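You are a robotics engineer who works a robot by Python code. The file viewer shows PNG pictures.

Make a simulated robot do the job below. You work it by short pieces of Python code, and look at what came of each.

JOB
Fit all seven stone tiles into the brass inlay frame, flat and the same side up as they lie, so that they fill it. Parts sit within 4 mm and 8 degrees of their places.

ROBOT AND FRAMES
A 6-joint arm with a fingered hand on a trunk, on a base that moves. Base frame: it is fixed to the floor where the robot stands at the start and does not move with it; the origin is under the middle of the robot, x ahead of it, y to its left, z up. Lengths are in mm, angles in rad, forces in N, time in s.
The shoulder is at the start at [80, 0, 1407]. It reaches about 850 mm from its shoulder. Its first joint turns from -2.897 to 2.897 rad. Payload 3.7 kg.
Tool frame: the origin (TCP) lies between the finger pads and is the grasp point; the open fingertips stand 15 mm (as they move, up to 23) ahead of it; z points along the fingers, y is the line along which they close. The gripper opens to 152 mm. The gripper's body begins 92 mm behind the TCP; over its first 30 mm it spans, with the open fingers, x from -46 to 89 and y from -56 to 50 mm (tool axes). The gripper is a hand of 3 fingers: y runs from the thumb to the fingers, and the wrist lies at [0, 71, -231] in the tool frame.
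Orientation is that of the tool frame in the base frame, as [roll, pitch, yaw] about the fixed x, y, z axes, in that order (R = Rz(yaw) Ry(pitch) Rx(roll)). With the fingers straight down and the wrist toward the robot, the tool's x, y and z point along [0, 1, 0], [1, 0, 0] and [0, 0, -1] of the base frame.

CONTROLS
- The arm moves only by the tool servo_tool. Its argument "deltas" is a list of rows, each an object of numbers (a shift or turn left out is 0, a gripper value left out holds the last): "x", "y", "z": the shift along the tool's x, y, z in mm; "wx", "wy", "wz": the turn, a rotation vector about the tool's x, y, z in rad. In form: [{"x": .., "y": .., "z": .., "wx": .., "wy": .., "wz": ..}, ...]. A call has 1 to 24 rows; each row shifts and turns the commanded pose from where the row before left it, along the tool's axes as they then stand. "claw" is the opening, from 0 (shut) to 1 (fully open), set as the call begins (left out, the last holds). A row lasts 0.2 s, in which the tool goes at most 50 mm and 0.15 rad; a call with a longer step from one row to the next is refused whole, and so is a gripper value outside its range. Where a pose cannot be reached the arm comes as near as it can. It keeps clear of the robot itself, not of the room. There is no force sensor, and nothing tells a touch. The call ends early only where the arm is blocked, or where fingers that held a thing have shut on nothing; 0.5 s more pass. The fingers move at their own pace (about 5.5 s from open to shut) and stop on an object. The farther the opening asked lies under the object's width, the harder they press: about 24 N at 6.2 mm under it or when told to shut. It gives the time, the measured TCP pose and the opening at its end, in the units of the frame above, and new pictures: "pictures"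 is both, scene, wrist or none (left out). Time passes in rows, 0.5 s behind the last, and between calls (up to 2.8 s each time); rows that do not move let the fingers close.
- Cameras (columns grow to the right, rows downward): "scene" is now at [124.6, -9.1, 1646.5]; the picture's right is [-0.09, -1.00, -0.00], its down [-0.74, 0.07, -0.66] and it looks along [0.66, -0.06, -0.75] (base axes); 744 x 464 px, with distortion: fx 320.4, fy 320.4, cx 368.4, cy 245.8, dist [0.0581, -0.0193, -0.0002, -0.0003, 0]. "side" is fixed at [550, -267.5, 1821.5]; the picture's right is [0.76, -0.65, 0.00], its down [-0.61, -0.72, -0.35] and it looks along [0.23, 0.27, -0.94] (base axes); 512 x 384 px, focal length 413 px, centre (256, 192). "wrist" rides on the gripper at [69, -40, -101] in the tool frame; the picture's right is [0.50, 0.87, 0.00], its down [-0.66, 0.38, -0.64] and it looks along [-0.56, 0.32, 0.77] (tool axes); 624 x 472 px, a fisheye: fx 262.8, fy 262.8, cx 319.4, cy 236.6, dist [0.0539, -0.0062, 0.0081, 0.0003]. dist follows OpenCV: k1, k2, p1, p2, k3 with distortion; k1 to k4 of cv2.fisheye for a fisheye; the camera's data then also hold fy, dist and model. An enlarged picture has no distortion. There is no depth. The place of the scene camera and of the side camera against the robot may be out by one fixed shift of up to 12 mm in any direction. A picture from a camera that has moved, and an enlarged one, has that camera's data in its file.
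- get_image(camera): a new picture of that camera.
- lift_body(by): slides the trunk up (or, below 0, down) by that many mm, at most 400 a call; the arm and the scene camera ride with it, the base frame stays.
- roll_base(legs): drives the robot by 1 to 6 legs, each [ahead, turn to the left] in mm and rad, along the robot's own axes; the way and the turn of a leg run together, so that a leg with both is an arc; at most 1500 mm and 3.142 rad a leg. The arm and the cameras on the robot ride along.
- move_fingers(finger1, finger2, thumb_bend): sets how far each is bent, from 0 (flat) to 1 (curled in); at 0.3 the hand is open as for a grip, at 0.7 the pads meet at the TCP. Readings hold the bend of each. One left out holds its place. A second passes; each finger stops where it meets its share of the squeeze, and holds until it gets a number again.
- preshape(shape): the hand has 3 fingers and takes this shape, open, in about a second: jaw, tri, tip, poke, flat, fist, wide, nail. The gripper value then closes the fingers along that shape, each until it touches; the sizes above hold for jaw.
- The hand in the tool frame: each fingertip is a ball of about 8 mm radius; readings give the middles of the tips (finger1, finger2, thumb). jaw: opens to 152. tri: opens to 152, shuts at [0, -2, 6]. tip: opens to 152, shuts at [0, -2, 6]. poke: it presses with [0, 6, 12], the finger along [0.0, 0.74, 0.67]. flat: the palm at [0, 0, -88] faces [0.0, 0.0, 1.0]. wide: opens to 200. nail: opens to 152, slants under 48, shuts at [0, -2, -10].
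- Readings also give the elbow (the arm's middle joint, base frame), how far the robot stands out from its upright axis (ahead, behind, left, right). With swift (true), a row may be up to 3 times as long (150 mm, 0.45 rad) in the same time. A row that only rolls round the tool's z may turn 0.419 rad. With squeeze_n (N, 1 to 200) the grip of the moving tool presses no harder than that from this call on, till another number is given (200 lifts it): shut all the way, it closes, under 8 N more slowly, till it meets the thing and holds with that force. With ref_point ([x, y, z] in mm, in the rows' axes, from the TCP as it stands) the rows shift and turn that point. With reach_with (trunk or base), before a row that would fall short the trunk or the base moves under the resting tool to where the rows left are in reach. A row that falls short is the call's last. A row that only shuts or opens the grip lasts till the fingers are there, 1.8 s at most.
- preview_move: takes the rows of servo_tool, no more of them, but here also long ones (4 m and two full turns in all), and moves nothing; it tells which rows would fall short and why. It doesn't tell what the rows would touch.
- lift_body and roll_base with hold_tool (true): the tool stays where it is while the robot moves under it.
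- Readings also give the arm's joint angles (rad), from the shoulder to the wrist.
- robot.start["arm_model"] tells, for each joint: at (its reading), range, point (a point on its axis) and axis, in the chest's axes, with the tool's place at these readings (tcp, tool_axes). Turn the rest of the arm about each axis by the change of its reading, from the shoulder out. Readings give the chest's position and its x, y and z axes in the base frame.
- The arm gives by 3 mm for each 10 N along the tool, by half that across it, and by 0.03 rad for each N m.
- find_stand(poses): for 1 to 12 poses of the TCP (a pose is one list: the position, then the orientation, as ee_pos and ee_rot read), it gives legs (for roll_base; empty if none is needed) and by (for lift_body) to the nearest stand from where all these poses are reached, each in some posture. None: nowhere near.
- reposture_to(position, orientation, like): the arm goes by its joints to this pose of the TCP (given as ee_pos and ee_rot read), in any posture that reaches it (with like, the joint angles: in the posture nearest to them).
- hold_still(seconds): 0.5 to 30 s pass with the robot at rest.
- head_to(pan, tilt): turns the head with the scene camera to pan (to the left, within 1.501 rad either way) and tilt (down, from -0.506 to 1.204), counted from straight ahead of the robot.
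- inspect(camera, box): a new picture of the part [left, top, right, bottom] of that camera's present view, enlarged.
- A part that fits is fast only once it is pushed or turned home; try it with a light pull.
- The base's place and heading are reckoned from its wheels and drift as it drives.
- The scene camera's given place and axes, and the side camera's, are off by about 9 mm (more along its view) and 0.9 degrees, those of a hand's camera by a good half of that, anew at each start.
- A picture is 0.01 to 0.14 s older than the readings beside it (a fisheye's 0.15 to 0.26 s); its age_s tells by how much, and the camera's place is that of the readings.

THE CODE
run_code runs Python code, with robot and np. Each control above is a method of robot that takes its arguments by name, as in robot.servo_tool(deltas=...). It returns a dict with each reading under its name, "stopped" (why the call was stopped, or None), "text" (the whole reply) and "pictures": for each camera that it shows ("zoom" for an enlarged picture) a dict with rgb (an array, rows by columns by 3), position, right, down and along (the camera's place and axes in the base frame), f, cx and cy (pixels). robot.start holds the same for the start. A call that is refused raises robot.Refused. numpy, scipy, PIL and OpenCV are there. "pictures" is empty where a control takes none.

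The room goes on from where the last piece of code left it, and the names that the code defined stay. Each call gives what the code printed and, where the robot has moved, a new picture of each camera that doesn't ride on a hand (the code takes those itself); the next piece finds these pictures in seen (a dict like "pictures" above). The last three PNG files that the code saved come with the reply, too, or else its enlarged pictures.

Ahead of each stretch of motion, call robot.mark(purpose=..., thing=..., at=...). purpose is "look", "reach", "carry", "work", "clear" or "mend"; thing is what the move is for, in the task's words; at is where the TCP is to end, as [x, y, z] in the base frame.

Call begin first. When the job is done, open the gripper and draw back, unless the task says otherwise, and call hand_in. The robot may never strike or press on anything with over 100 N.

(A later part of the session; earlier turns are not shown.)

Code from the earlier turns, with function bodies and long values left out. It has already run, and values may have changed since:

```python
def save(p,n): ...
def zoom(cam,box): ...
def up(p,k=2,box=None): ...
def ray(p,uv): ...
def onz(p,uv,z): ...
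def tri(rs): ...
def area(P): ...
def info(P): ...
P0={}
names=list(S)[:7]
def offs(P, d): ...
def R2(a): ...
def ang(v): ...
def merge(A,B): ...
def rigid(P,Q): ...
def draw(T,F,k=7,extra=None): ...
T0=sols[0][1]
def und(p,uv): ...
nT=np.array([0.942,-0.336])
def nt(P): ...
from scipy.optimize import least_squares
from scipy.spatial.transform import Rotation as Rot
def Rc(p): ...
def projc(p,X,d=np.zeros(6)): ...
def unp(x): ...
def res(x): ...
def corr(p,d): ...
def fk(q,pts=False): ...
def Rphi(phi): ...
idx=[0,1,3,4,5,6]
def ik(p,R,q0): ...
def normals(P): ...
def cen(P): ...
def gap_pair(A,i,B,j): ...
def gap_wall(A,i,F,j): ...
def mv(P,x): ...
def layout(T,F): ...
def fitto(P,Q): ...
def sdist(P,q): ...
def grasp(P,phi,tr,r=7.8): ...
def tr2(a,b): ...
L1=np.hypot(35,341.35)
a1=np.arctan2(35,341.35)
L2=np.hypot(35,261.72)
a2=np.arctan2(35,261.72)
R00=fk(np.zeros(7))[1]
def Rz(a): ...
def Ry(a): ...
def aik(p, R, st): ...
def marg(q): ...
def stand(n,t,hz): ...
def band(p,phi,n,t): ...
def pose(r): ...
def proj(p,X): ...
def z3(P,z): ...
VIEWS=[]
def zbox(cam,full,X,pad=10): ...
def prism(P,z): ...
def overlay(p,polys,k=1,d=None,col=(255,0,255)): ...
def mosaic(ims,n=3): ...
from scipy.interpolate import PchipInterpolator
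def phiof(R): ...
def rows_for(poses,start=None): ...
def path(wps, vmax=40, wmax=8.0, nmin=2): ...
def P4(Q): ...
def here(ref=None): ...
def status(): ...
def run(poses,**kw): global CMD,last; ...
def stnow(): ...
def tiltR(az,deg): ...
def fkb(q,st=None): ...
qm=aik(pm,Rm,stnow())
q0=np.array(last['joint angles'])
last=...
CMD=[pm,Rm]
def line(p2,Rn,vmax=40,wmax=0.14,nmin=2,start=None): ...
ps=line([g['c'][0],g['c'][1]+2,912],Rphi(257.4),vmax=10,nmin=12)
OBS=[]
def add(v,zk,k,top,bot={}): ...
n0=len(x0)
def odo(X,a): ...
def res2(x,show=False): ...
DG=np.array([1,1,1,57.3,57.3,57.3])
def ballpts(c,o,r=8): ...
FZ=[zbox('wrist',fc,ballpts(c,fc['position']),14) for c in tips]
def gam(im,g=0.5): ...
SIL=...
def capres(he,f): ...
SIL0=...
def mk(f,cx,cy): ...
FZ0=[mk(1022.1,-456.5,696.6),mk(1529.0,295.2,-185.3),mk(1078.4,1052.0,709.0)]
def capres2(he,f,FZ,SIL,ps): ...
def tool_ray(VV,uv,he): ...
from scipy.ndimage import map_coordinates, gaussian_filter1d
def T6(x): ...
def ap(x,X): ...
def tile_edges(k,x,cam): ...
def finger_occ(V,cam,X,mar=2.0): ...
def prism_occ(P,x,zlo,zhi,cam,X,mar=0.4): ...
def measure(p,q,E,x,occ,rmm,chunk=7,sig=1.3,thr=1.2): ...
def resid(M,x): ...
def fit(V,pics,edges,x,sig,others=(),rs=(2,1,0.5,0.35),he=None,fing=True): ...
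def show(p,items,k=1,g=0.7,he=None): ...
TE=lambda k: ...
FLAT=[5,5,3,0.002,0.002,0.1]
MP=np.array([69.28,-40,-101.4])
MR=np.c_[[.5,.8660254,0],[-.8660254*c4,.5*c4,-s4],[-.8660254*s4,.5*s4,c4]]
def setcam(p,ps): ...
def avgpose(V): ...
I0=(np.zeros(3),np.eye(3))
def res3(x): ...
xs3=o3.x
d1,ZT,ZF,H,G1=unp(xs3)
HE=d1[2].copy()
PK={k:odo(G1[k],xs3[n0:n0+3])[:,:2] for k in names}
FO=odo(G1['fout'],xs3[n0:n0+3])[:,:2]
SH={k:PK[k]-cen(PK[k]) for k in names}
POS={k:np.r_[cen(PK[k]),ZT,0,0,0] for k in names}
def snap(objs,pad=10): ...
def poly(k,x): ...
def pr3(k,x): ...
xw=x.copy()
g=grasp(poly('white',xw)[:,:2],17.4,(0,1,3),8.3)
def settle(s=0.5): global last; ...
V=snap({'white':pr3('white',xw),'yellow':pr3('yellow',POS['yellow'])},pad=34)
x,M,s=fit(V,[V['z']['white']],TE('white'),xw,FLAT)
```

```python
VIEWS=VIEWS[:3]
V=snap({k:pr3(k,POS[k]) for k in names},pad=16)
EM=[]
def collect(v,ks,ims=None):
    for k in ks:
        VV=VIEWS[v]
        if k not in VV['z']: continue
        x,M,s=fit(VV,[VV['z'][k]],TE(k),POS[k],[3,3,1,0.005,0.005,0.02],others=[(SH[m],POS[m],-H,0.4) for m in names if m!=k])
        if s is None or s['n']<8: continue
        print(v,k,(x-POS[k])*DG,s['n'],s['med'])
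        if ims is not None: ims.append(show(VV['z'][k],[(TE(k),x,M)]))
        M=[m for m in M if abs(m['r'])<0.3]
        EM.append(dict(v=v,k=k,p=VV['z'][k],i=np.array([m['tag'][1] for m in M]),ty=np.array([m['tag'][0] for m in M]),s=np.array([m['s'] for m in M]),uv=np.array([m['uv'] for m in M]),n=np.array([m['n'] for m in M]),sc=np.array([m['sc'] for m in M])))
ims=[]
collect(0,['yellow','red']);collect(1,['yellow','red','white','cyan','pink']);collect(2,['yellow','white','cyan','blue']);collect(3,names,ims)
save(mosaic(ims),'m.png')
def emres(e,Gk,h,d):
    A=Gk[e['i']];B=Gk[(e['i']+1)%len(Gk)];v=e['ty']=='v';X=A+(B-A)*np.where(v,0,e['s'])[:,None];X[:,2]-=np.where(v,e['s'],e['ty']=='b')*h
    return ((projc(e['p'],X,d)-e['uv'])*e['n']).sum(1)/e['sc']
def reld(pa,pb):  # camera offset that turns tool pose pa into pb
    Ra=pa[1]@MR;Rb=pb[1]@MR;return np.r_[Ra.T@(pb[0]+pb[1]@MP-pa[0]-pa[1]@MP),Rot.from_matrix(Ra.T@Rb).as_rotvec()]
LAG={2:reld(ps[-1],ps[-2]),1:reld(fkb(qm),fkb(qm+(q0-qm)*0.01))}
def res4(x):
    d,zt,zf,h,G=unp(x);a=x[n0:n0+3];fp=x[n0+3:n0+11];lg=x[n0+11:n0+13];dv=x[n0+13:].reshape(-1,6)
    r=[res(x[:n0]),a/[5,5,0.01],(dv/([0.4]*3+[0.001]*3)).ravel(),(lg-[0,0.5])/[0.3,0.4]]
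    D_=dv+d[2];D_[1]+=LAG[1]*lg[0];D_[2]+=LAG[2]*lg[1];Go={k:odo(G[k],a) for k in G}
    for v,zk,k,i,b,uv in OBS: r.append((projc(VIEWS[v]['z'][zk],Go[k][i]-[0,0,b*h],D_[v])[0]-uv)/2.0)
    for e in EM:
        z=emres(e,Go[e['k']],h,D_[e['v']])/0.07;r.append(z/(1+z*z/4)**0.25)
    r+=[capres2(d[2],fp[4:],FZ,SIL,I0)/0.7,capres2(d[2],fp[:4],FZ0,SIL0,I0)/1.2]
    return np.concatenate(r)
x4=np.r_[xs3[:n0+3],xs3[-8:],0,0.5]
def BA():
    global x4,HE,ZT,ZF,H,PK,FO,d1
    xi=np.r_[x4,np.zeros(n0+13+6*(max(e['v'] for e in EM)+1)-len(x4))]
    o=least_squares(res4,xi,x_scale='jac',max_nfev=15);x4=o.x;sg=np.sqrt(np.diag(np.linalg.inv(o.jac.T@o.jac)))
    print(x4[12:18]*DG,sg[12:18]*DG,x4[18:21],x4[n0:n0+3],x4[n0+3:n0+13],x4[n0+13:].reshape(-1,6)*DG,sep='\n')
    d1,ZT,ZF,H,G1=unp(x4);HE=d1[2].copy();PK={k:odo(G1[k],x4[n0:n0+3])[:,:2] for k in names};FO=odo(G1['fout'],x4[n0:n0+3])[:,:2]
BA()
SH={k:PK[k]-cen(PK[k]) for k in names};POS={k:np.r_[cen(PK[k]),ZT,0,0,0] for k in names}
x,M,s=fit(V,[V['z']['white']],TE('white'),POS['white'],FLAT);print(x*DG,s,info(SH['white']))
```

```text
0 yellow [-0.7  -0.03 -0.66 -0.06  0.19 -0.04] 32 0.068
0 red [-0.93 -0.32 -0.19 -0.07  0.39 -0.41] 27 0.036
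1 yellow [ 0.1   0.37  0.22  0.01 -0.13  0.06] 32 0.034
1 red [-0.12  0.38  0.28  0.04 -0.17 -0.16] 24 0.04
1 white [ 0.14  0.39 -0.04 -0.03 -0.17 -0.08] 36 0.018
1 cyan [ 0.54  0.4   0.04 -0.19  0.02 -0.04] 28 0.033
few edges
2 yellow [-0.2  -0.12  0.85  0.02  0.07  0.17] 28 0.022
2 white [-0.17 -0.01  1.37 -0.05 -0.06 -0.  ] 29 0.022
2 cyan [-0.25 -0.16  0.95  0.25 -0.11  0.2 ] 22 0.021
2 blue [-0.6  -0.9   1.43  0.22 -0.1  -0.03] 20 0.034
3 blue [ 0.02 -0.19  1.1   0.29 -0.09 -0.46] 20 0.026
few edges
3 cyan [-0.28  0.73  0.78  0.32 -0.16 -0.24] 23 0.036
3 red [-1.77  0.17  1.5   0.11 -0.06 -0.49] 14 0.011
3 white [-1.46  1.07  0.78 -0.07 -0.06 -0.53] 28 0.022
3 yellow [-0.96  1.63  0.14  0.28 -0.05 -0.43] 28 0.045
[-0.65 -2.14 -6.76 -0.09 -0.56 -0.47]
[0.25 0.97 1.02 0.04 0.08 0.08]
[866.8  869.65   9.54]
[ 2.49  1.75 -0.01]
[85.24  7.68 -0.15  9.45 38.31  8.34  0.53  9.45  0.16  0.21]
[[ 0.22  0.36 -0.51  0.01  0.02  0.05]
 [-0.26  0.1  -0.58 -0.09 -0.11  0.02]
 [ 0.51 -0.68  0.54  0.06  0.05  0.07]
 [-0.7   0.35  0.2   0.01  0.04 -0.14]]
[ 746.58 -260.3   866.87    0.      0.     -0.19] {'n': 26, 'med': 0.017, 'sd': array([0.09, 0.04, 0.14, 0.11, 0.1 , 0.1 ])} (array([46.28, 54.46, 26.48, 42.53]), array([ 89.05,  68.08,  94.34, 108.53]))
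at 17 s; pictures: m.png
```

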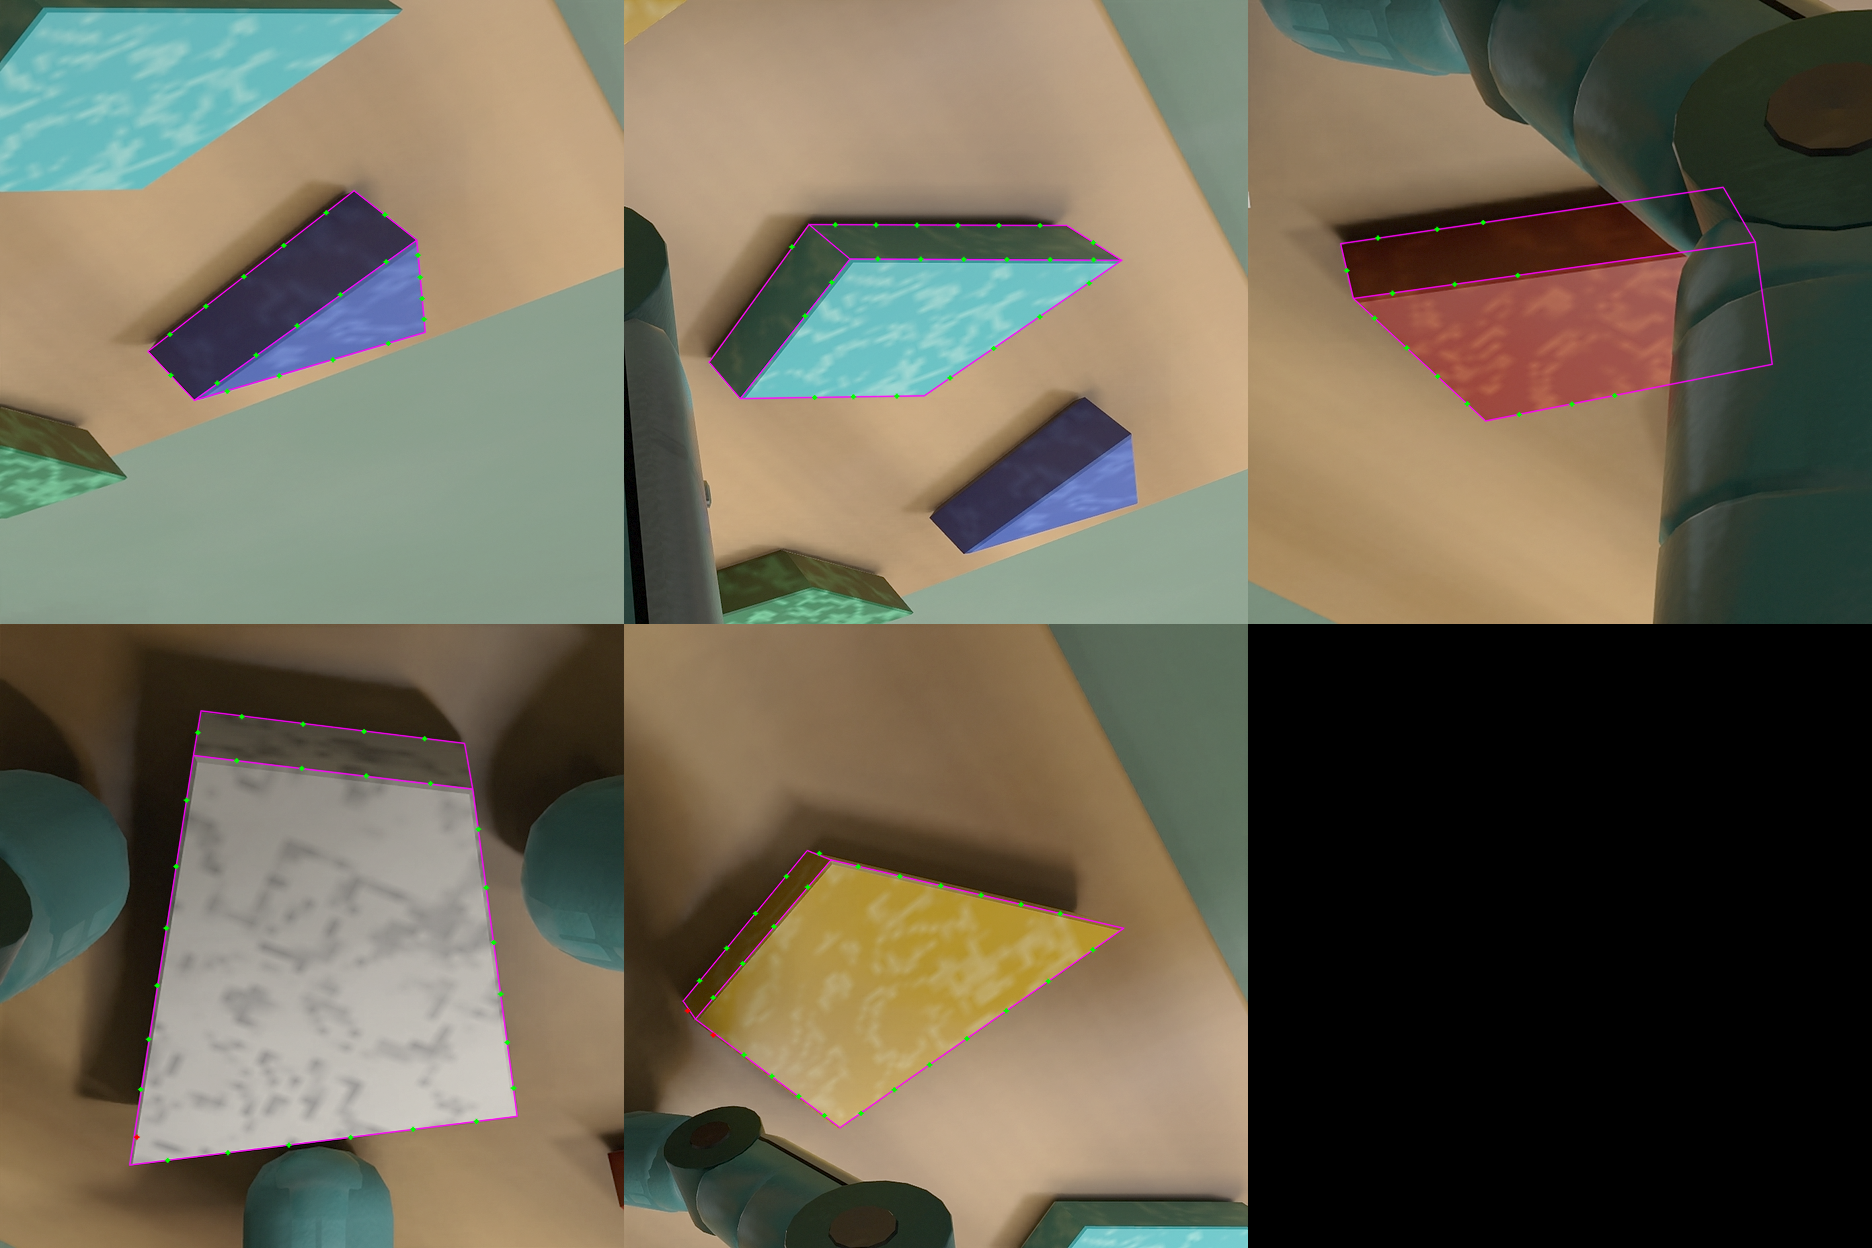

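```python
def run(poses,rest=1,**kw):
    global last,CMD
    poses=list(poses)+[poses[-1] if len(poses) else tuple(CMD)]*rest
    for i in range(0,len(poses),24):
        part=poses[i:i+24];last=robot.servo_tool(deltas=rows_for(part),**kw);CMD=[np.array(part[-1][0],float),part[-1][1]];kw={}
        if last['stopped']: print(last['text']);break
    status();return last
xw=x.copy();g=grasp(poly('white',xw)[:,:2],17.4,(0,1,3),8.3);print(g['c'],g['rho'])
run(line([*g['c'],870.5],Rphi(257.4),nmin=2),rest=2)
V=snap({'white':pr3('white',xw)},pad=34)
x,M,s=fit(V,[V['z']['white']],TE('white'),xw,FLAT);print(x*DG,(x-xw)*DG,s,V['avg'][0]-CMD[0])
save(show(V['z']['white'],[(TE('white'),x,M)],1),'m.png')
```

```text
[ 748.01 -258.87] 28.136215532089352
t 17.9 stop None p [ 749.  -260.1  874.2] phi -102.70 err [ 0.99 -1.23  3.7 ] [-0.2   0.05 -0.1 ] 
  gap 48.9 [0.57, 0.57, 0.57] [[28.0, 16.1, 6.2], [-28.2, 15.7, 6.0], [-0.5, -32.1, 5.9]] 
  q [0.475, 0.81, 0.0, 1.061, -0.567, -1.449, -2.225] chest [327.4, 226.8, 1269.6]
[ 745.97 -259.72  863.49    0.02    0.     -0.18] [-0.61  0.58 -3.37  0.01 -0.    0.01] {'n': 27, 'med': 0.015, 'sd': array([0.09, 0.04, 0.14, 0.11, 0.1 , 0.1 ])} [ 1.   -0.72  3.92]
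at 18 s; pictures: scene, side, m.png
```

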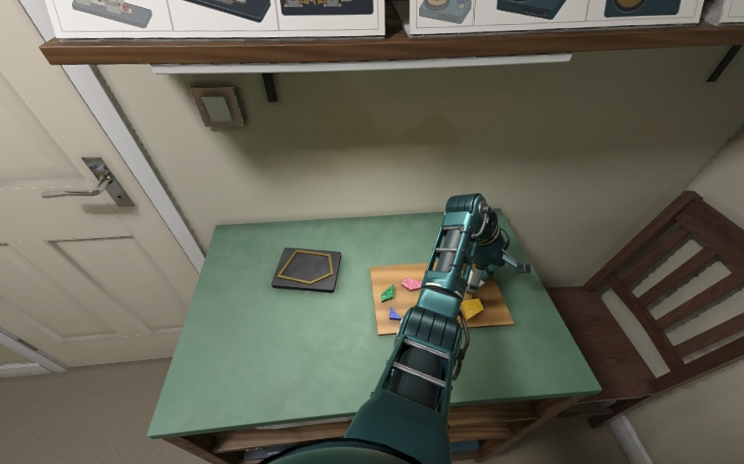

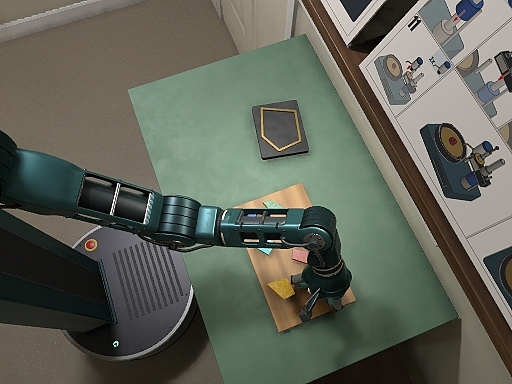

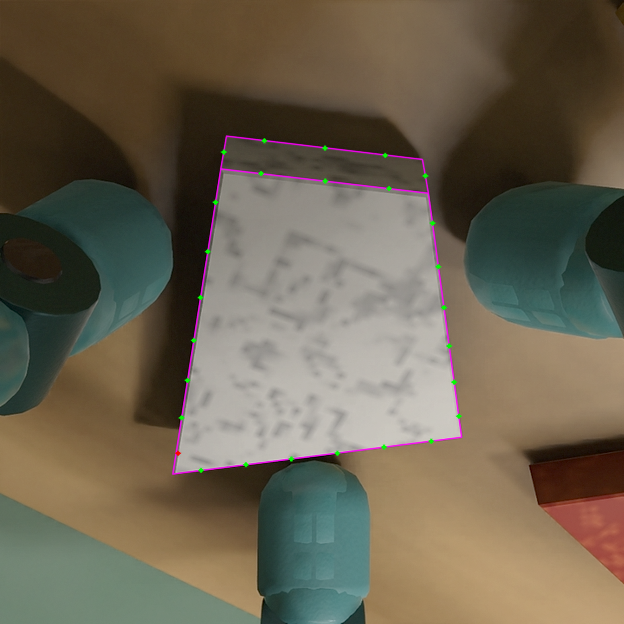

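```python
LOW=16.5;BZ=8.3
run(line([*g['c'],876.8],Rphi(257.4),nmin=1),rest=1)
V=snap({'white':pr3('white',xw)},pad=34)
x,M,s=fit(V,[V['z']['white']],TE('white'),xw,FLAT);print(x*DG,(x-xw)*DG,s,V['avg'][0]-CMD[0]);xw=x.copy()
g2=grasp(poly('white',xw)[:,:2],17.4,(0,1,3),8.3);print(g2['c']-CMD[0][:2])
if np.linalg.norm(g2['c']-CMD[0][:2])<1.2 and abs(x[2]-866.9)<1.2:
    run([],rest=1,claw=0,squeeze_n=6)
    V=snap({'white':pr3('white',xw)},pad=34)
    FREE=[3,3,3,0.05,0.05,0.1]
    x,M,s=fit(V,[V['z']['white']],TE('white'),xw,FREE);print(x*DG,(x-xw)*DG,s)
save(show(V['z']['white'],[(TE('white'),x,M)],1),'m.png')
```

```text
t 18.5 stop None p [ 749.1 -260.   876.5] phi -102.58 err [ 1.09 -1.13 -0.3 ] [-0.2   0.04  0.02] 
  gap 48.9 [0.56, 0.57, 0.57] [[28.7, 16.9, 7.2], [-28.2, 15.7, 6.0], [-0.5, -32.1, 5.9]] 
  q [0.475, 0.808, 0.0, 1.077, -0.565, -1.457, -2.232] chest [328.1, 225.9, 1269.4]
[ 746.02 -259.74  868.96    0.01   -0.02   -0.02] [-0.55  0.56  2.09  0.01 -0.03  0.17] {'n': 27, 'med': 0.013, 'sd': array([0.09, 0.04, 0.14, 0.11, 0.1 , 0.1 ])} [ 0.72 -0.26 -0.44]
[-0.53  0.55]
at 19 s; pictures: scene, side, m.png
```

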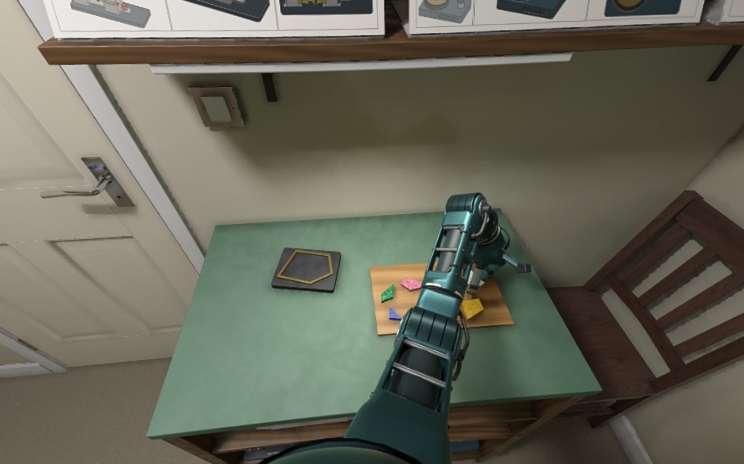

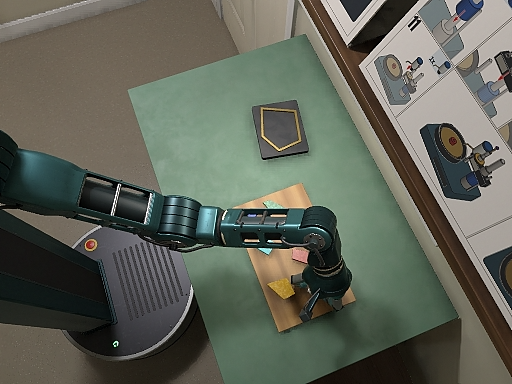

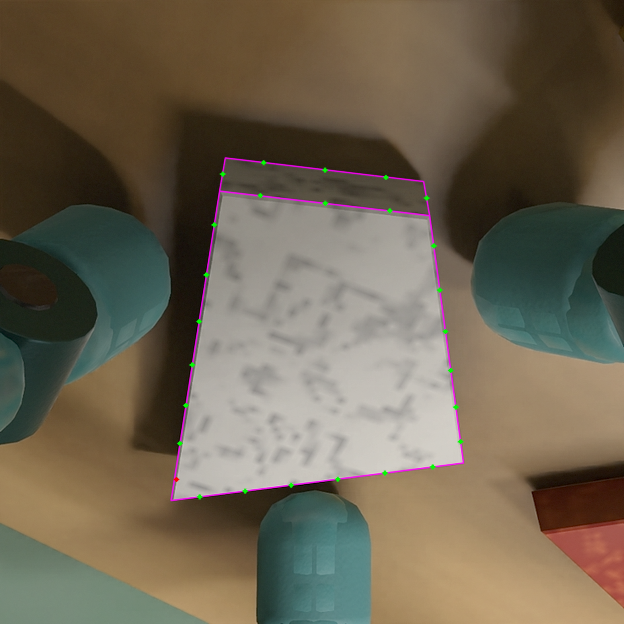

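```python
settle()
V=snap({'white':pr3('white',xw)},pad=34)
x,M,s=fit(V,[V['z']['white']],TE('white'),xw,FLAT);print(x*DG,(x-xw)*DG,s,V['avg'][0]-CMD[0]);xw=x.copy()
g2=grasp(poly('white',xw)[:,:2],17.4,(0,1,3),8.3);print(g2['c']-CMD[0][:2])
```

```text
t 19.0 stop None p [ 749.2 -260.   876.7] phi -102.58 err [ 1.19 -1.13 -0.1 ] [-0.34 -0.04  0.02] 
  gap 49.7 [0.57, 0.57, 0.57] [[29.3, 16.1, 5.4], [-28.2, 15.7, 6.0], [-0.5, -32.1, 5.9]] 
  q [0.475, 0.806, 0.0, 1.079, -0.565, -1.457, -2.232] chest [328.0, 226.0, 1269.5]
[ 746.18 -259.89  867.64    0.02   -0.03   -0.04] [ 0.15 -0.15 -1.32  0.01 -0.01 -0.02] {'n': 27, 'med': 0.013, 'sd': array([0.09, 0.04, 0.15, 0.11, 0.1 , 0.1 ])} [ 0.76 -0.31 -0.22]
[-0.38  0.4 ]
at 19 s; pictures: scene, side, 088_zoom.png
```

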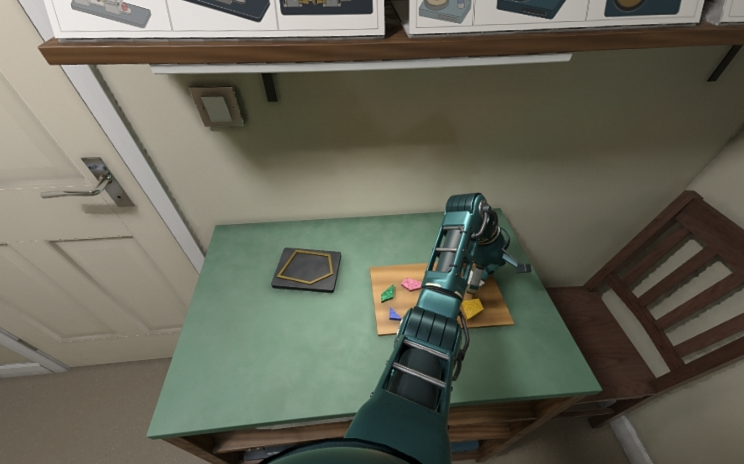

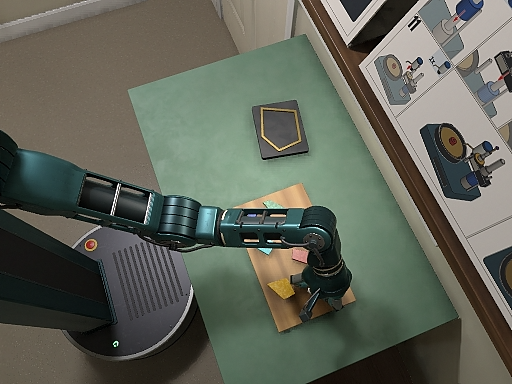

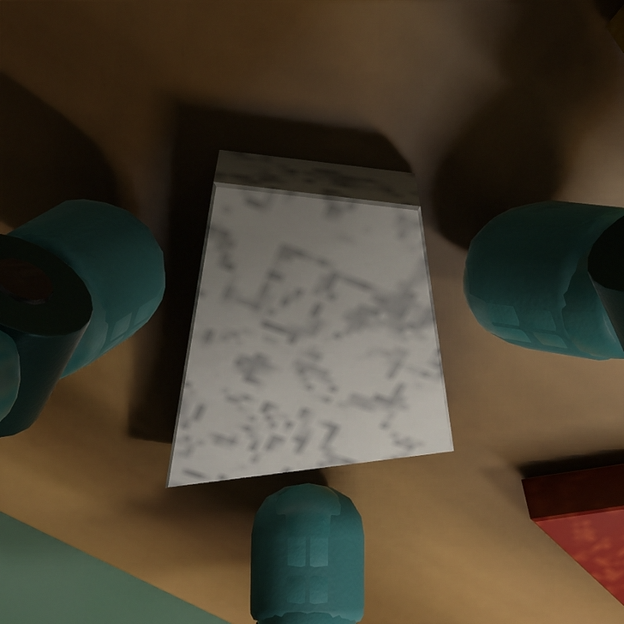

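```python
FREE=[3,3,3,0.05,0.05,0.1]
run([],rest=1,claw=0,squeeze_n=6)
V=snap({'white':pr3('white',xw)},pad=34)
x,M,s=fit(V,[V['z']['white']],TE('white'),xw,FREE);print(x*DG,(x-xw)*DG,s)
save(show(V['z']['white'],[(TE('white'),x,M)],1),'m.png')
```

```text
t 20.3 stop None p [ 749.3 -259.8  877. ] phi -102.58 err [ 1.29 -0.93  0.2 ] [-0.34 -0.04  0.02] 
  gap 35.1 [0.6, 0.61, 0.61] [[23.7, 14.4, 5.3], [-21.9, 13.3, 6.3], [-0.1, -24.4, 5.9]] 
  q [0.475, 0.808, 0.0, 1.079, -0.565, -1.457, -2.232] chest [328.0, 226.3, 1269.5]
[ 745.97 -258.84  867.6     0.03   -0.02   -0.44] [-0.2   1.05 -0.04  0.01  0.01 -0.4 ] {'n': 20, 'med': 0.018, 'sd': array([0.12, 0.05, 0.22, 0.32, 0.23, 0.11])}
at 20 s; pictures: scene, side, m.png
```

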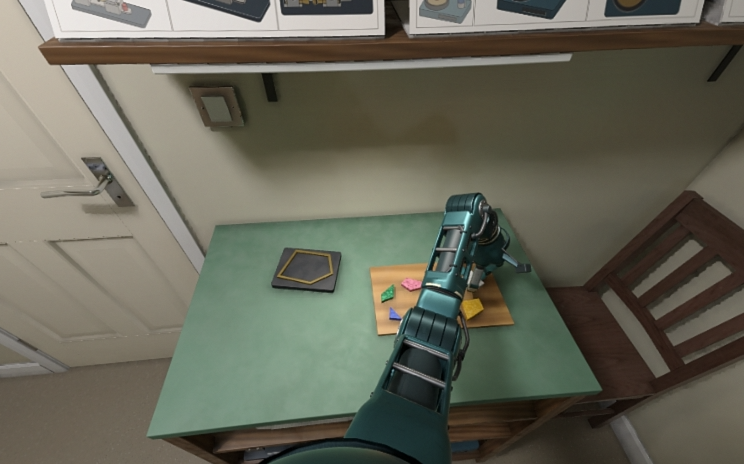

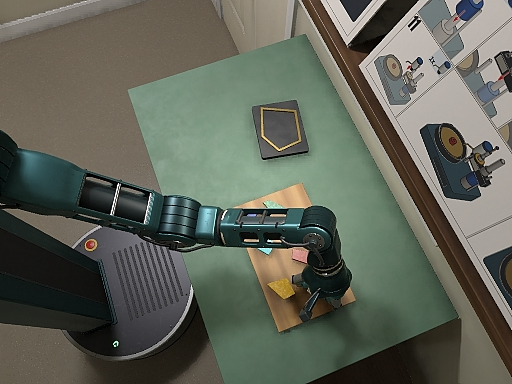

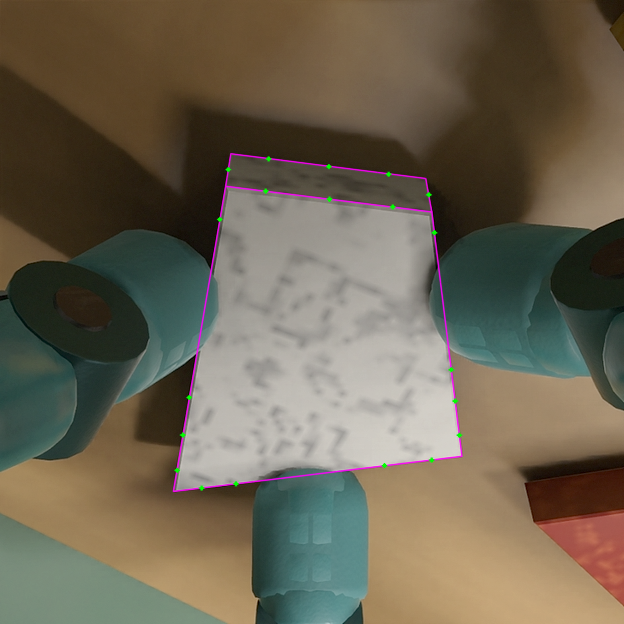

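```python
from scipy.ndimage import maximum_filter1d
FI=offs(FO,-5.0)
th,t,e=rigid(P0['fout'],FO);TG=layout({k:fitto(SH[k],T0[k]@R2(th).T+t) for k in names},FI)
def tgt6(k,P,z): th,t,e=rigid(SH[k],P);return np.r_[t,z,0,0,th]
def inhand(V,x): p,R=V['ps'];Rt,t=T6(x);return R.T@Rt,R.T@(t-p)
def toolfor(ih,xt): Rt,t=T6(xt);R=Rt@ih[0].T;return t-R@ih[1],R
def route(wps,vmax=38,wmax=0.14,mg=0.09,slow0=False,slow1=False,st=None):
    st=st or stnow();Wp=np.array(wps,float);dd=np.diff(Wp,axis=0);s=np.r_[0,np.cumsum(np.sqrt(np.maximum(np.linalg.norm(dd[:,:3],axis=1)/vmax,abs(dd[:,3])/8)*8+1e-3))]
    s=np.r_[0,np.cumsum(np.maximum(np.maximum(np.linalg.norm(dd[:,:2],axis=1)/vmax,abs(dd[:,2])/12),abs(dd[:,3])/8)+1e-3)]
    N=240;Q=PchipInterpolator(s,Wp)(np.linspace(0,s[-1],N));shp=np.array(st[:2])+80*np.array([np.cos(st[2]),np.sin(st[2])])
    az=np.degrees(np.arctan2(*(Q[:,:2]-shp).T[::-1]));tau=np.zeros(N)
    for i in range(N):
        m_=mg*min(1,0.2+min(i,N-1-i)/40)
        for a in range(0,70,2):
            q=aik(Q[i,:3],tiltR(az[i],a)@Rphi(Q[i,3]),st)
            if q is not None and q[5]+2.007>m_ and q[3]>0.4+2*m_: break
        tau[i]=a
    tau=gaussian_filter1d(maximum_filter1d(tau,15),6,mode='nearest');u=np.clip(np.minimum(np.arange(N),np.arange(N)[::-1])/16,0,1);tau*=u*u*(3-2*u)
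    Rs=[tiltR(az[i],tau[i])@Rphi(Q[i,3]) for i in range(N)]
    vz=np.full(N-1,25.)
    if slow0: vz[np.cumsum(np.linalg.norm(np.diff(Q[:,:3],axis=0),axis=1))<18]=8
    if slow1: vz[np.cumsum(np.linalg.norm(np.diff(Q[::-1,:3],axis=0),axis=1))[::-1]<18]=9
    c=np.r_[0,np.cumsum([max(np.linalg.norm(Q[i+1,:3]-Q[i,:3])/vmax,abs(Q[i+1,2]-Q[i,2])/vz[i],Rot.from_matrix(Rs[i].T@Rs[i+1]).magnitude()/wmax,1e-6) for i in range(N-1)])]
    n=int(np.ceil(c[-1]+1.1));v=np.ones(n);v[0]=v[-1]=0.45;ii=np.interp(np.cumsum(v)/v.sum()*c[-1],c,np.arange(N));f=lambda a:np.interp(ii,np.arange(N),a)
    out=[(np.array(p),tiltR(a,t_)@Rphi(ph)) for p,ph,a,t_ in zip(np.c_[f(Q[:,0]),f(Q[:,1]),f(Q[:,2])],f(Q[:,3]),f(az),f(tau))]
    qs=[aik(p,R,st) for p,R in out]
    print('rows',n,'max tilt %.0f'%tau.max(),'min margin %.2f'%min(marg(q) for q in qs),'end q',qs[-1],'\n low',np.round([p[2]+R[2,2]*20-40*np.hypot(R[2,0],R[2,1]) for p,R in out]))
    return out
def prev(ps):
    sub=ps if len(ps)<=24 else [ps[i] for i in np.unique(np.linspace(0,len(ps)-1,24).round().astype(int))]
    t=robot.preview_move(deltas=rows_for(sub))['text'];print(t.split('\n')[0]);return t.startswith('every')
ih=inhand(V,x);FLOOR=ZF-4
pt,Rt=toolfor(ih,tgt6('white',TG['white'],FLOOR+H));print(pt,phiof(Rt))
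def carry(pt,ph0,ph1,zend,zmid=940):
    a=np.array(here(ph0));b=np.r_[pt[:2],zend,ph1];L=lambda s,z:np.r_[(a+(b-a)*s)[:2],z,(a+(b-a)*s)[3]]
    return route([a,L(0,a[2]+16),L(0.15,zmid-12),L(0.5,zmid),L(0.88,zmid-12),b],slow0=True)
ps_=carry(pt,257,phiof(Rt),pt[2]+16);prev(ps_)
```

```text
gaps [0.61 1.36] rms 0.11317550516025088
[969.19  91.35 884.4 ] 32.32526908496079
rows 40 max tilt 64 min margin 0.13 end q [-0.06  0.81  0.    1.16  0.5  -1.48  2.38] 
 low [860. 868. 880. 891. 897. 899. 898. 896. 894. 892. 891. 891. 891. 891. 892. 893. 894. 894. 895. 895. 895. 895. 895. 895. 894. 894. 893. 893. 893.
 893. 894. 896. 898. 901. 904. 906. 903. 895. 885. 880.]
every row is in reach
at 20 s; pictures: scene, side
```

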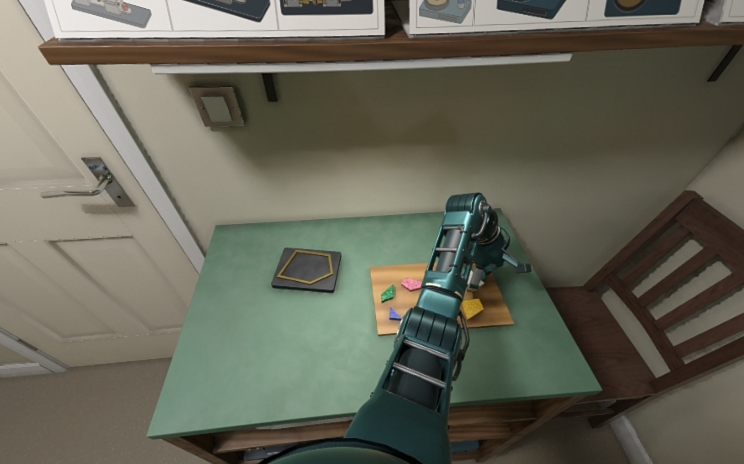

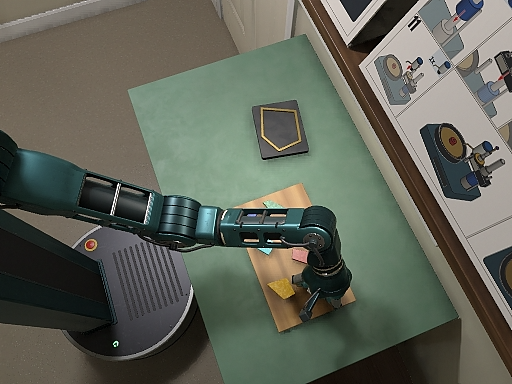

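```python
def route(wps,vmax=38,wmax=0.143,mg=0.07,slow0=False,slow1=False,st=None,kk=4.0,quiet=False):
    st=st or stnow();Wp=np.array(wps,float);dd=np.diff(Wp,axis=0)
    s=np.r_[0,np.cumsum(np.maximum(np.maximum(np.linalg.norm(dd[:,:2],axis=1)/vmax,abs(dd[:,2])/12),abs(dd[:,3])/8)+1e-3)]
    N=200;Q=PchipInterpolator(s,Wp)(np.linspace(0,s[-1],N));shp=np.array(st[:2])+80*np.array([np.cos(st[2]),np.sin(st[2])])
    az=np.degrees(np.arctan2(*(Q[:,:2]-shp).T[::-1]));tau=np.zeros(N);rad=np.c_[np.cos(np.radians(az)),np.sin(np.radians(az)),np.zeros(N)]
    for i in range(N):
        m_=mg*min(1,0.2+min(i,N-1-i)/40)
        for a in range(0,70,2):
            q=aik(Q[i,:3]+rad[i]*kk*a,tiltR(az[i],a)@Rphi(Q[i,3]),st)
            if q is None or q[5]+2.007>m_: break
        tau[i]=a
    tau=gaussian_filter1d(maximum_filter1d(tau,9),6,mode='nearest');u=np.clip(np.minimum(np.arange(N),np.arange(N)[::-1])/14,0,1);tau*=u*u*(3-2*u)
    Rs=[tiltR(az[i],tau[i])@Rphi(Q[i,3]) for i in range(N)];Q[:,:3]+=rad*kk*tau[:,None]
    Lw=np.array([np.linalg.norm(Q[i,:3]+Rs[i]@[0,70.7,-230.5]-[*shp,st[3]]) for i in range(N)])
    over=gaussian_filter1d(maximum_filter1d(np.maximum(0,Lw-596),9),5,mode='nearest')*u*u*(3-2*u);Q[:,:3]-=rad*over[:,None]*1.05
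    vz=np.full(N-1,25.)
    if slow0: vz[np.cumsum(np.linalg.norm(np.diff(Q[:,:3],axis=0),axis=1))<18]=8
    if slow1: vz[np.cumsum(np.linalg.norm(np.diff(Q[::-1,:3],axis=0),axis=1))[::-1]<18]=9
    c=np.r_[0,np.cumsum([max(np.linalg.norm(Q[i+1,:3]-Q[i,:3])/vmax,abs(Q[i+1,2]-Q[i,2])/vz[i],Rot.from_matrix(Rs[i].T@Rs[i+1]).magnitude()/wmax,1e-6) for i in range(N-1)])]
    n=int(np.ceil(c[-1]+1.1));v=np.ones(n);v[0]=v[-1]=0.45;ii=np.interp(np.cumsum(v)/v.sum()*c[-1],c,np.arange(N));f=lambda a:np.interp(ii,np.arange(N),a)
    out=[(np.array(p),tiltR(a,t_)@Rphi(ph)) for p,ph,a,t_ in zip(np.c_[f(Q[:,0]),f(Q[:,1]),f(Q[:,2])],f(Q[:,3]),f(az),f(tau))]
    qs=[aik(p,R,st) for p,R in out]
    print('rows',n,'max tilt %.0f'%tau.max(),'min margin %.2f'%min(marg(q) for q in qs),'max n %.0f'%nt(Q)[:,0].max(),'end q',qs[-1],'\n low',np.round([p[2]+R[2,2]*20-40*np.hypot(R[2,0],R[2,1]) for p,R in out]))
    return out
def carry(pt,ph0,ph1,zend,zmid=935,**kw):
    a=np.array(here(ph0));b=np.r_[pt[:2],zend,ph1];L=lambda s,z:np.r_[(a+(b-a)*s)[:2],z,(a+(b-a)*s)[3]]
    return route([a,L(0,a[2]+16),L(0.15,zmid-12),L(0.5,zmid),L(0.88,zmid-12),b],slow0=True,**kw)
for kk in (3,4):
    ps_=carry(pt,257,phiof(Rt),pt[2]+16,kk=kk);prev(ps_)
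```

```text
rows 37 max tilt 29 min margin -0.44 max n 939 end q [-0.06  0.81  0.    1.16  0.5  -1.48  2.38] 
 low [860. 868. 879. 889. 895. 899. 900. 899. 898. 896. 895. 894. 895. 898. 902. 907. 911. 914. 915. 915. 913. 909. 905. 901. 897. 896. 896. 897. 899.
 901. 902. 904. 903. 899. 892. 884. 880.]
would fall short: row 9, 10, 11, 12, 13, 14, 15, 16, 17 (row 9: joint 5 at its end (1 is at the shoulder); short by 7.0 mm and 0.052 rad; another posture of the arm reaches the last pose; with reach_with the robot looks for a place from which the rows are in reach)
rows 34 max tilt 19 min margin -0.44 max n 922 end q [-0.06  0.81  0.    1.16  0.5  -1.48  2.38] 
 low [860. 868. 879. 889. 895. 899. 901. 901. 900. 899. 899. 900. 903. 906. 911. 914. 915. 915. 915. 912. 908. 904. 902. 901. 901. 902. 903. 904. 904.
 903. 899. 892. 884. 880.]
would fall short: row 10, 11, 12, 13, 14, 15, 16, 17, 18, 19, 20, 21, 22, 23, 24 (row 10: joint 5 at its end (1 is at the shoulder); short by 38.0 mm and 0.209 rad; another posture of the arm reaches the last pose; with reach_with the robot looks for a place from which the rows are in reach)
at 20 s; pictures: scene, side
```

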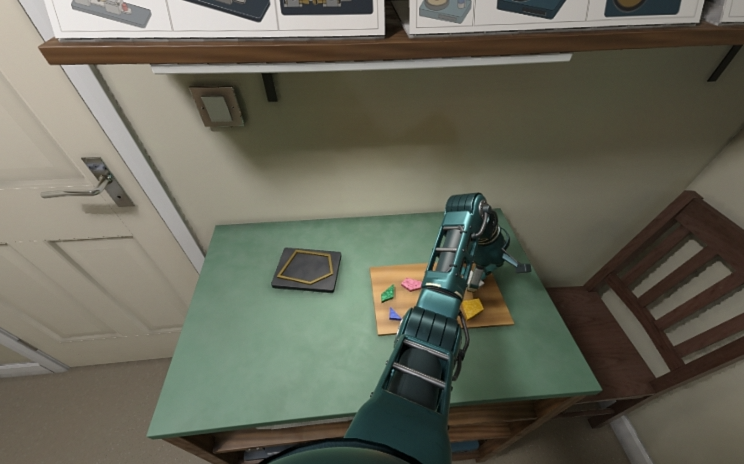

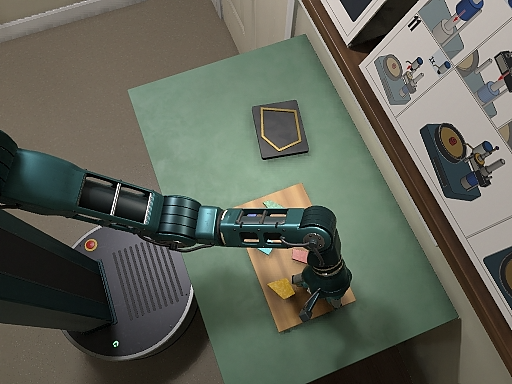

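```python
def afk(Qj,st):
    Qj=np.atleast_2d(Qj);az=-Qj[:,0];j2=Qj[:,1];j4=Qj[:,3]
    r=L1*np.sin(j2+a1)+L2*np.sin(j2+j4-a2);z=-L1*np.cos(j2+a1)-L2*np.cos(j2+j4-a2)
    w=np.c_[r*np.cos(az),r*np.sin(az),z]+[79.9,0.2,0.1]
    R=(Rot.from_euler('ZY',np.c_[az,-(j2+j4)])*Rot.from_euler('ZYZ',-Qj[:,4:7])).as_matrix()@R00o
    Rb=Rz(st[2]);R=Rb@R;w=w@Rb.T+[st[0],st[1],st[3]]
    return w-R@np.array([0,70.7,-230.5]),R,w
R00o=Rot.from_matrix(R00).as_matrix();R00=R00o
def plan(a,b,up=16,down=0,zc=898,st=None,vmax=40,wmax=0.143,wt=1.0,tilt0=1.0):
    st=st or stnow();A=(a[0]+[0,0,up],a[1]);B=(b[0]+[0,0,down],b[1]);qa=aik(*A,st);qb=aik(*B,st);N=28
    lin=np.linspace(qa,qb,N);s=np.linspace(0,1,N);K=9;Bs=np.sin(np.pi*np.outer(s,np.arange(1,K+1)))
    lowf=lambda p,R:p[:,2]+R[:,2,2]*20-42*np.hypot(R[:,2,0],R[:,2,1])
    la=A[0][2]-20;lb=B[0][2]-20
    lim6=np.minimum(-1.93,np.minimum(qa[5]+s*0.6,qb[5]+(1-s)*0.6));lim4=np.minimum(0.62,np.minimum(qa[3]+s,qb[3]+1-s))
    def Qf(c,B_=Bs,l=lin): Q=l.copy();Q[:,idx]+=B_@c.reshape(K,6);return Q
    def f(c):
        Q=Qf(c);p,R,w=afk(Q,st);need=np.minimum(zc,np.minimum(la+s*260,lb+(1-s)*260))
        return np.concatenate([np.diff(Q,2,axis=0).ravel()*25,np.diff(p,2,axis=0).ravel()*0.06,np.diff(p,axis=0).ravel()*0.02,np.diff(R,axis=0).ravel()*3,
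          wt*0.5*R[:,:2,2].ravel(),np.maximum(0,need-lowf(p,R))*0.5,np.maximum(0,lim6-Q[:,5])*80,np.maximum(0,lim4-Q[:,3])*40,np.maximum(0,w[:,2]-1205)*0.3,np.maximum(0,p[:,:2]@nT-950)*0.2,np.maximum(0,abs(Q[:,6])-2.97)*80])
    c=least_squares(f,np.zeros(K*6),max_nfev=60).x;M_=240;s2=np.linspace(0,1,M_)
    Q=Qf(c,np.sin(np.pi*np.outer(s2,np.arange(1,K+1))),np.linspace(qa,qb,M_));p,R,w=afk(Q,st)
    vv=np.full(M_-1,float(vmax))
    if up: p=np.r_[np.linspace(a[0],A[0],9)[:-1],p];R=np.r_[[a[1]]*8,R];vv=np.r_[[8.]*8,vv]
    if down: p=np.r_[p,np.linspace(B[0],b[0],9)[1:]];R=np.r_[R,[b[1]]*8];vv=np.r_[vv,[9.]*8]
    Ro=Rot.from_matrix(R);cc=np.r_[0,np.cumsum(np.maximum(np.linalg.norm(np.diff(p,axis=0),axis=1)/vv,(Ro[:-1].inv()*Ro[1:]).magnitude()/wmax)+1e-9)]
    n=int(np.ceil(cc[-1]+1.1));v=np.ones(n);v[0]=v[-1]=0.45;u=np.minimum(np.cumsum(v)/v.sum()*cc[-1],cc[-1])
    from scipy.spatial.transform import Slerp
    Ri=Slerp(cc,Ro)(u).as_matrix();pi=np.stack([np.interp(u,cc,p[:,i]) for i in range(3)],1);out=list(zip(pi,Ri));out[-1]=(np.array(b[0],float),b[1])
    qs=[aik(p_,R_,st) for p_,R_ in out]
    print('rows',n,'max tilt %.0f'%np.degrees(np.arccos(-R[:,2,2].max())),'min margin %.2f'%min(marg(q) for q in qs),'max n %.0f'%nt(p)[:,0].max(),'wrist z %.0f'%w[:,2].max(),'end q',qs[-1],'\n low',np.int32(lowf(pi,Ri)))
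    return out
ps_=plan(CMD,(pt+[0,0,16],Rphi(phiof(Rt))));prev(ps_)
print(np.int32([p for p,R in ps_[::3]]).tolist())
```

```text
rows 32 max tilt 35 min margin 0.08 max n 949 wrist z 1174 end q [-0.06  0.81  0.    1.16  0.5  -1.48  2.38] 
 low [860 868 876 885 892 898 900 902 902 902 901 900 899 898 898 897 898 897 898 898 899 901 902 903 903 904 904 903 899 892 884 880]
every row is in reach
[[748, -258, 880], [773, -252, 909], [823, -236, 932], [869, -214, 938], [911, -189, 938], [945, -158, 938], [964, -118, 938], [973, -71, 939], [976, -20, 938], [976, 30, 932], [970, 83, 905]]
at 20 s; pictures: scene, side
```

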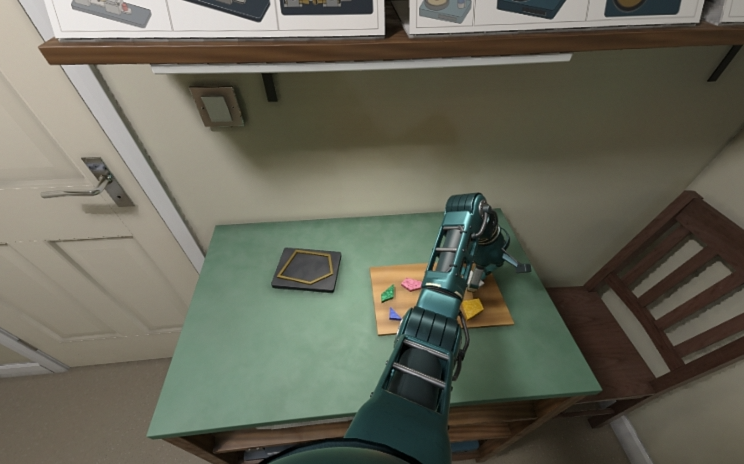

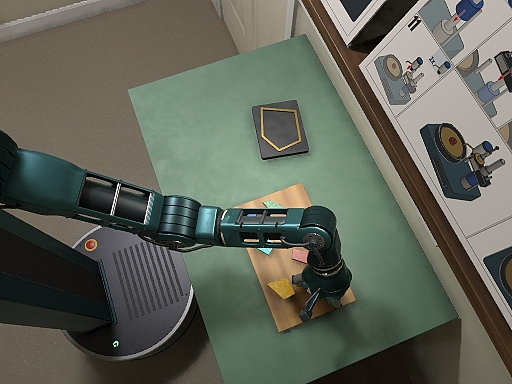

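```python
def from_ih(ih,ps):
    R=ps[1]@ih[0];t=ps[0]+ps[1]@ih[1];z=R[:,2];ax=np.cross([0,0,1],z);sn=np.linalg.norm(ax);w=ax/max(sn,1e-12)*np.arctan2(sn,z[2]);Y=Rot.from_rotvec(w).as_matrix().T@R
    return np.r_[t,w[:2],np.arctan2(Y[1,0],Y[0,0])]
def held(k,extra={},pad=24,others=()):
    global ih,V
    V=snap({k:pr3(k,from_ih(ih,CMD)),**extra},pad=pad);x0_=from_ih(ih,V['ps'])
    x,M,s=fit(V,[V['z'][k]],TE(k),x0_,FREE,others=others);new=inhand(V,x)
    print('held',k,'in hand',new[1],'moved',new[1]-ih[1],np.degrees(Rot.from_matrix(new[0]@ih[0].T).as_rotvec()),'tilt in hand',np.degrees(new[0][:2,2]),s);ih=new
    return x,M
robot.mark(purpose='carry',thing='white stone tile',at=list(map(float,pt)))
run(ps_[:3],rest=0)
x,M=held('white');save(show(V['z']['white'],[(TE('white'),x,M)],1),'m.png')
```

```text
t 21.4 stop None p [ 756.2 -256.   897.2] phi -105.20 err [ 0.48  1.04 -0.59] [-0.17  0.46  0.23] 
  gap 32.7 [0.63, 0.64, 0.62] [[20.2, 11.5, 5.1], [-17.4, 10.2, 3.7], [0.4, -20.6, 5.1]] 
  q [0.469, 0.84, 0.0, 1.1, -0.56, -1.529, -2.206] chest [328.1, 226.4, 1269.5]
held white in hand [ 2.16 -2.4   6.16] moved [ 0.14 -2.03 -3.04] [-1.44 -0.61  0.82] tilt in hand [ 0.5 -1.7] {'n': 11, 'med': 0.054, 'sd': array([0.21, 0.1 , 0.43, 1.07, 0.74, 0.22])}
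at 21 s; pictures: scene, side, m.png
```

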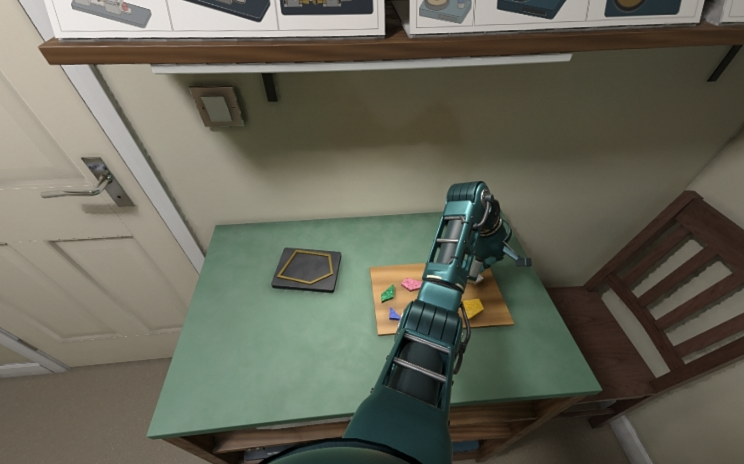

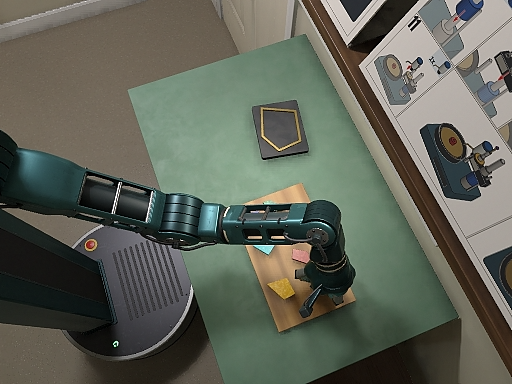

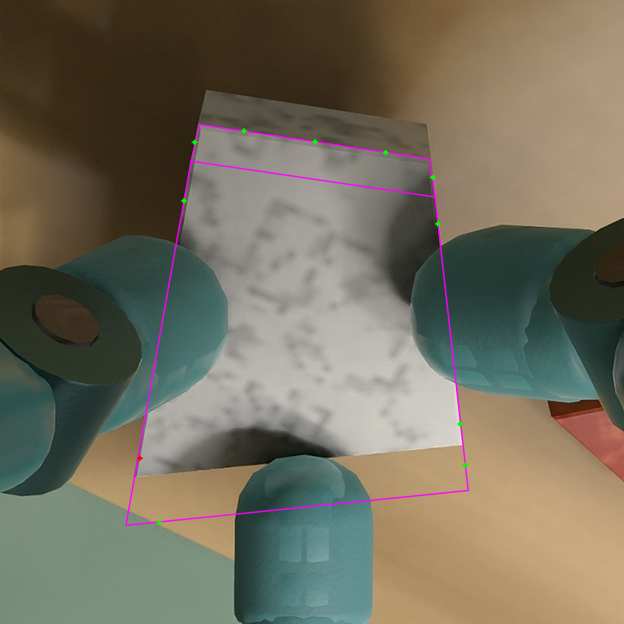

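```python
best=None
for dz in (2,5,8,11,14):
    xx=xw.copy();xx[2]+=dz;xx[:2]+=[4,2]
    x,M,s=fit(V,[V['z']['white']],TE('white'),xx,[5,5,5,0.05,0.05,0.1],rs=(4,2,1,0.5,0.35));print(x*DG,s,inhand(V,x)[1])
    if s and (best is None or s['n']>best[2]['n']): best=(x,M,s)
x,M,s=best
a=zoom('scene',[440,245,530,320]);b=zoom('side',[280,250,365,314])
save(mosaic([show(V['z']['white'],[(TE('white'),x,M)],1),a['rgb'],b['rgb']]),'m.png')
```

```text
[ 752.25 -258.71  870.55   -0.48    8.1    -4.48] {'n': 8, 'med': 0.016, 'sd': array([0.24, 0.24, 0.48, 1.35, 0.64, 0.7 ])} [ 3.55 -2.87 27.13]
[ 752.45 -258.69  875.25    1.75   -1.85   -4.3 ] {'n': 10, 'med': 0.01, 'sd': array([0.22, 0.21, 0.41, 1.69, 0.43, 0.74])} [ 3.25 -2.73 22.44]
[ 752.43 -258.69  875.27    1.87   -1.78   -4.28] {'n': 10, 'med': 0.015, 'sd': array([0.22, 0.21, 0.41, 1.61, 0.43, 0.73])} [ 3.27 -2.74 22.42]
[ 751.97 -258.62  879.52    3.94  -11.47   -3.43] {'n': 11, 'med': 0.03, 'sd': array([0.21, 0.07, 0.37, 0.76, 0.52, 0.2 ])} [ 3.64 -2.74 18.16]
[ 752.98 -258.59  882.79    2.54   -1.13   -3.8 ] {'n': 17, 'med': 0.024, 'sd': array([0.16, 0.06, 0.27, 0.35, 0.27, 0.15])} [ 2.59 -2.41 14.91]
(462, 744, 3) {'position': array([ 441.2,  175.4, 1509.1]), 'right': array([-0.43, -0.91,  0.  ]), 'down': array([-0.68,  0.32, -0.66]), 'along': array([ 0.6 , -0.28, -0.75]), 'f': 1983.1, 'cx': -342.3, 'cy': 5.1, 'age_s': 0.031}
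(384, 512, 3) {'position': array([ 550. , -267.5, 1821.5]), 'right': array([ 0.76, -0.65,  0.  ]), 'down': array([-0.61, -0.72, -0.35]), 'along': array([ 0.23,  0.27, -0.94]), 'f': 2477.6, 'cx': -143.0, 'cy': -348.0, 'age_s': 0.089}
at 21 s; pictures: none, as the robot has not moved
```

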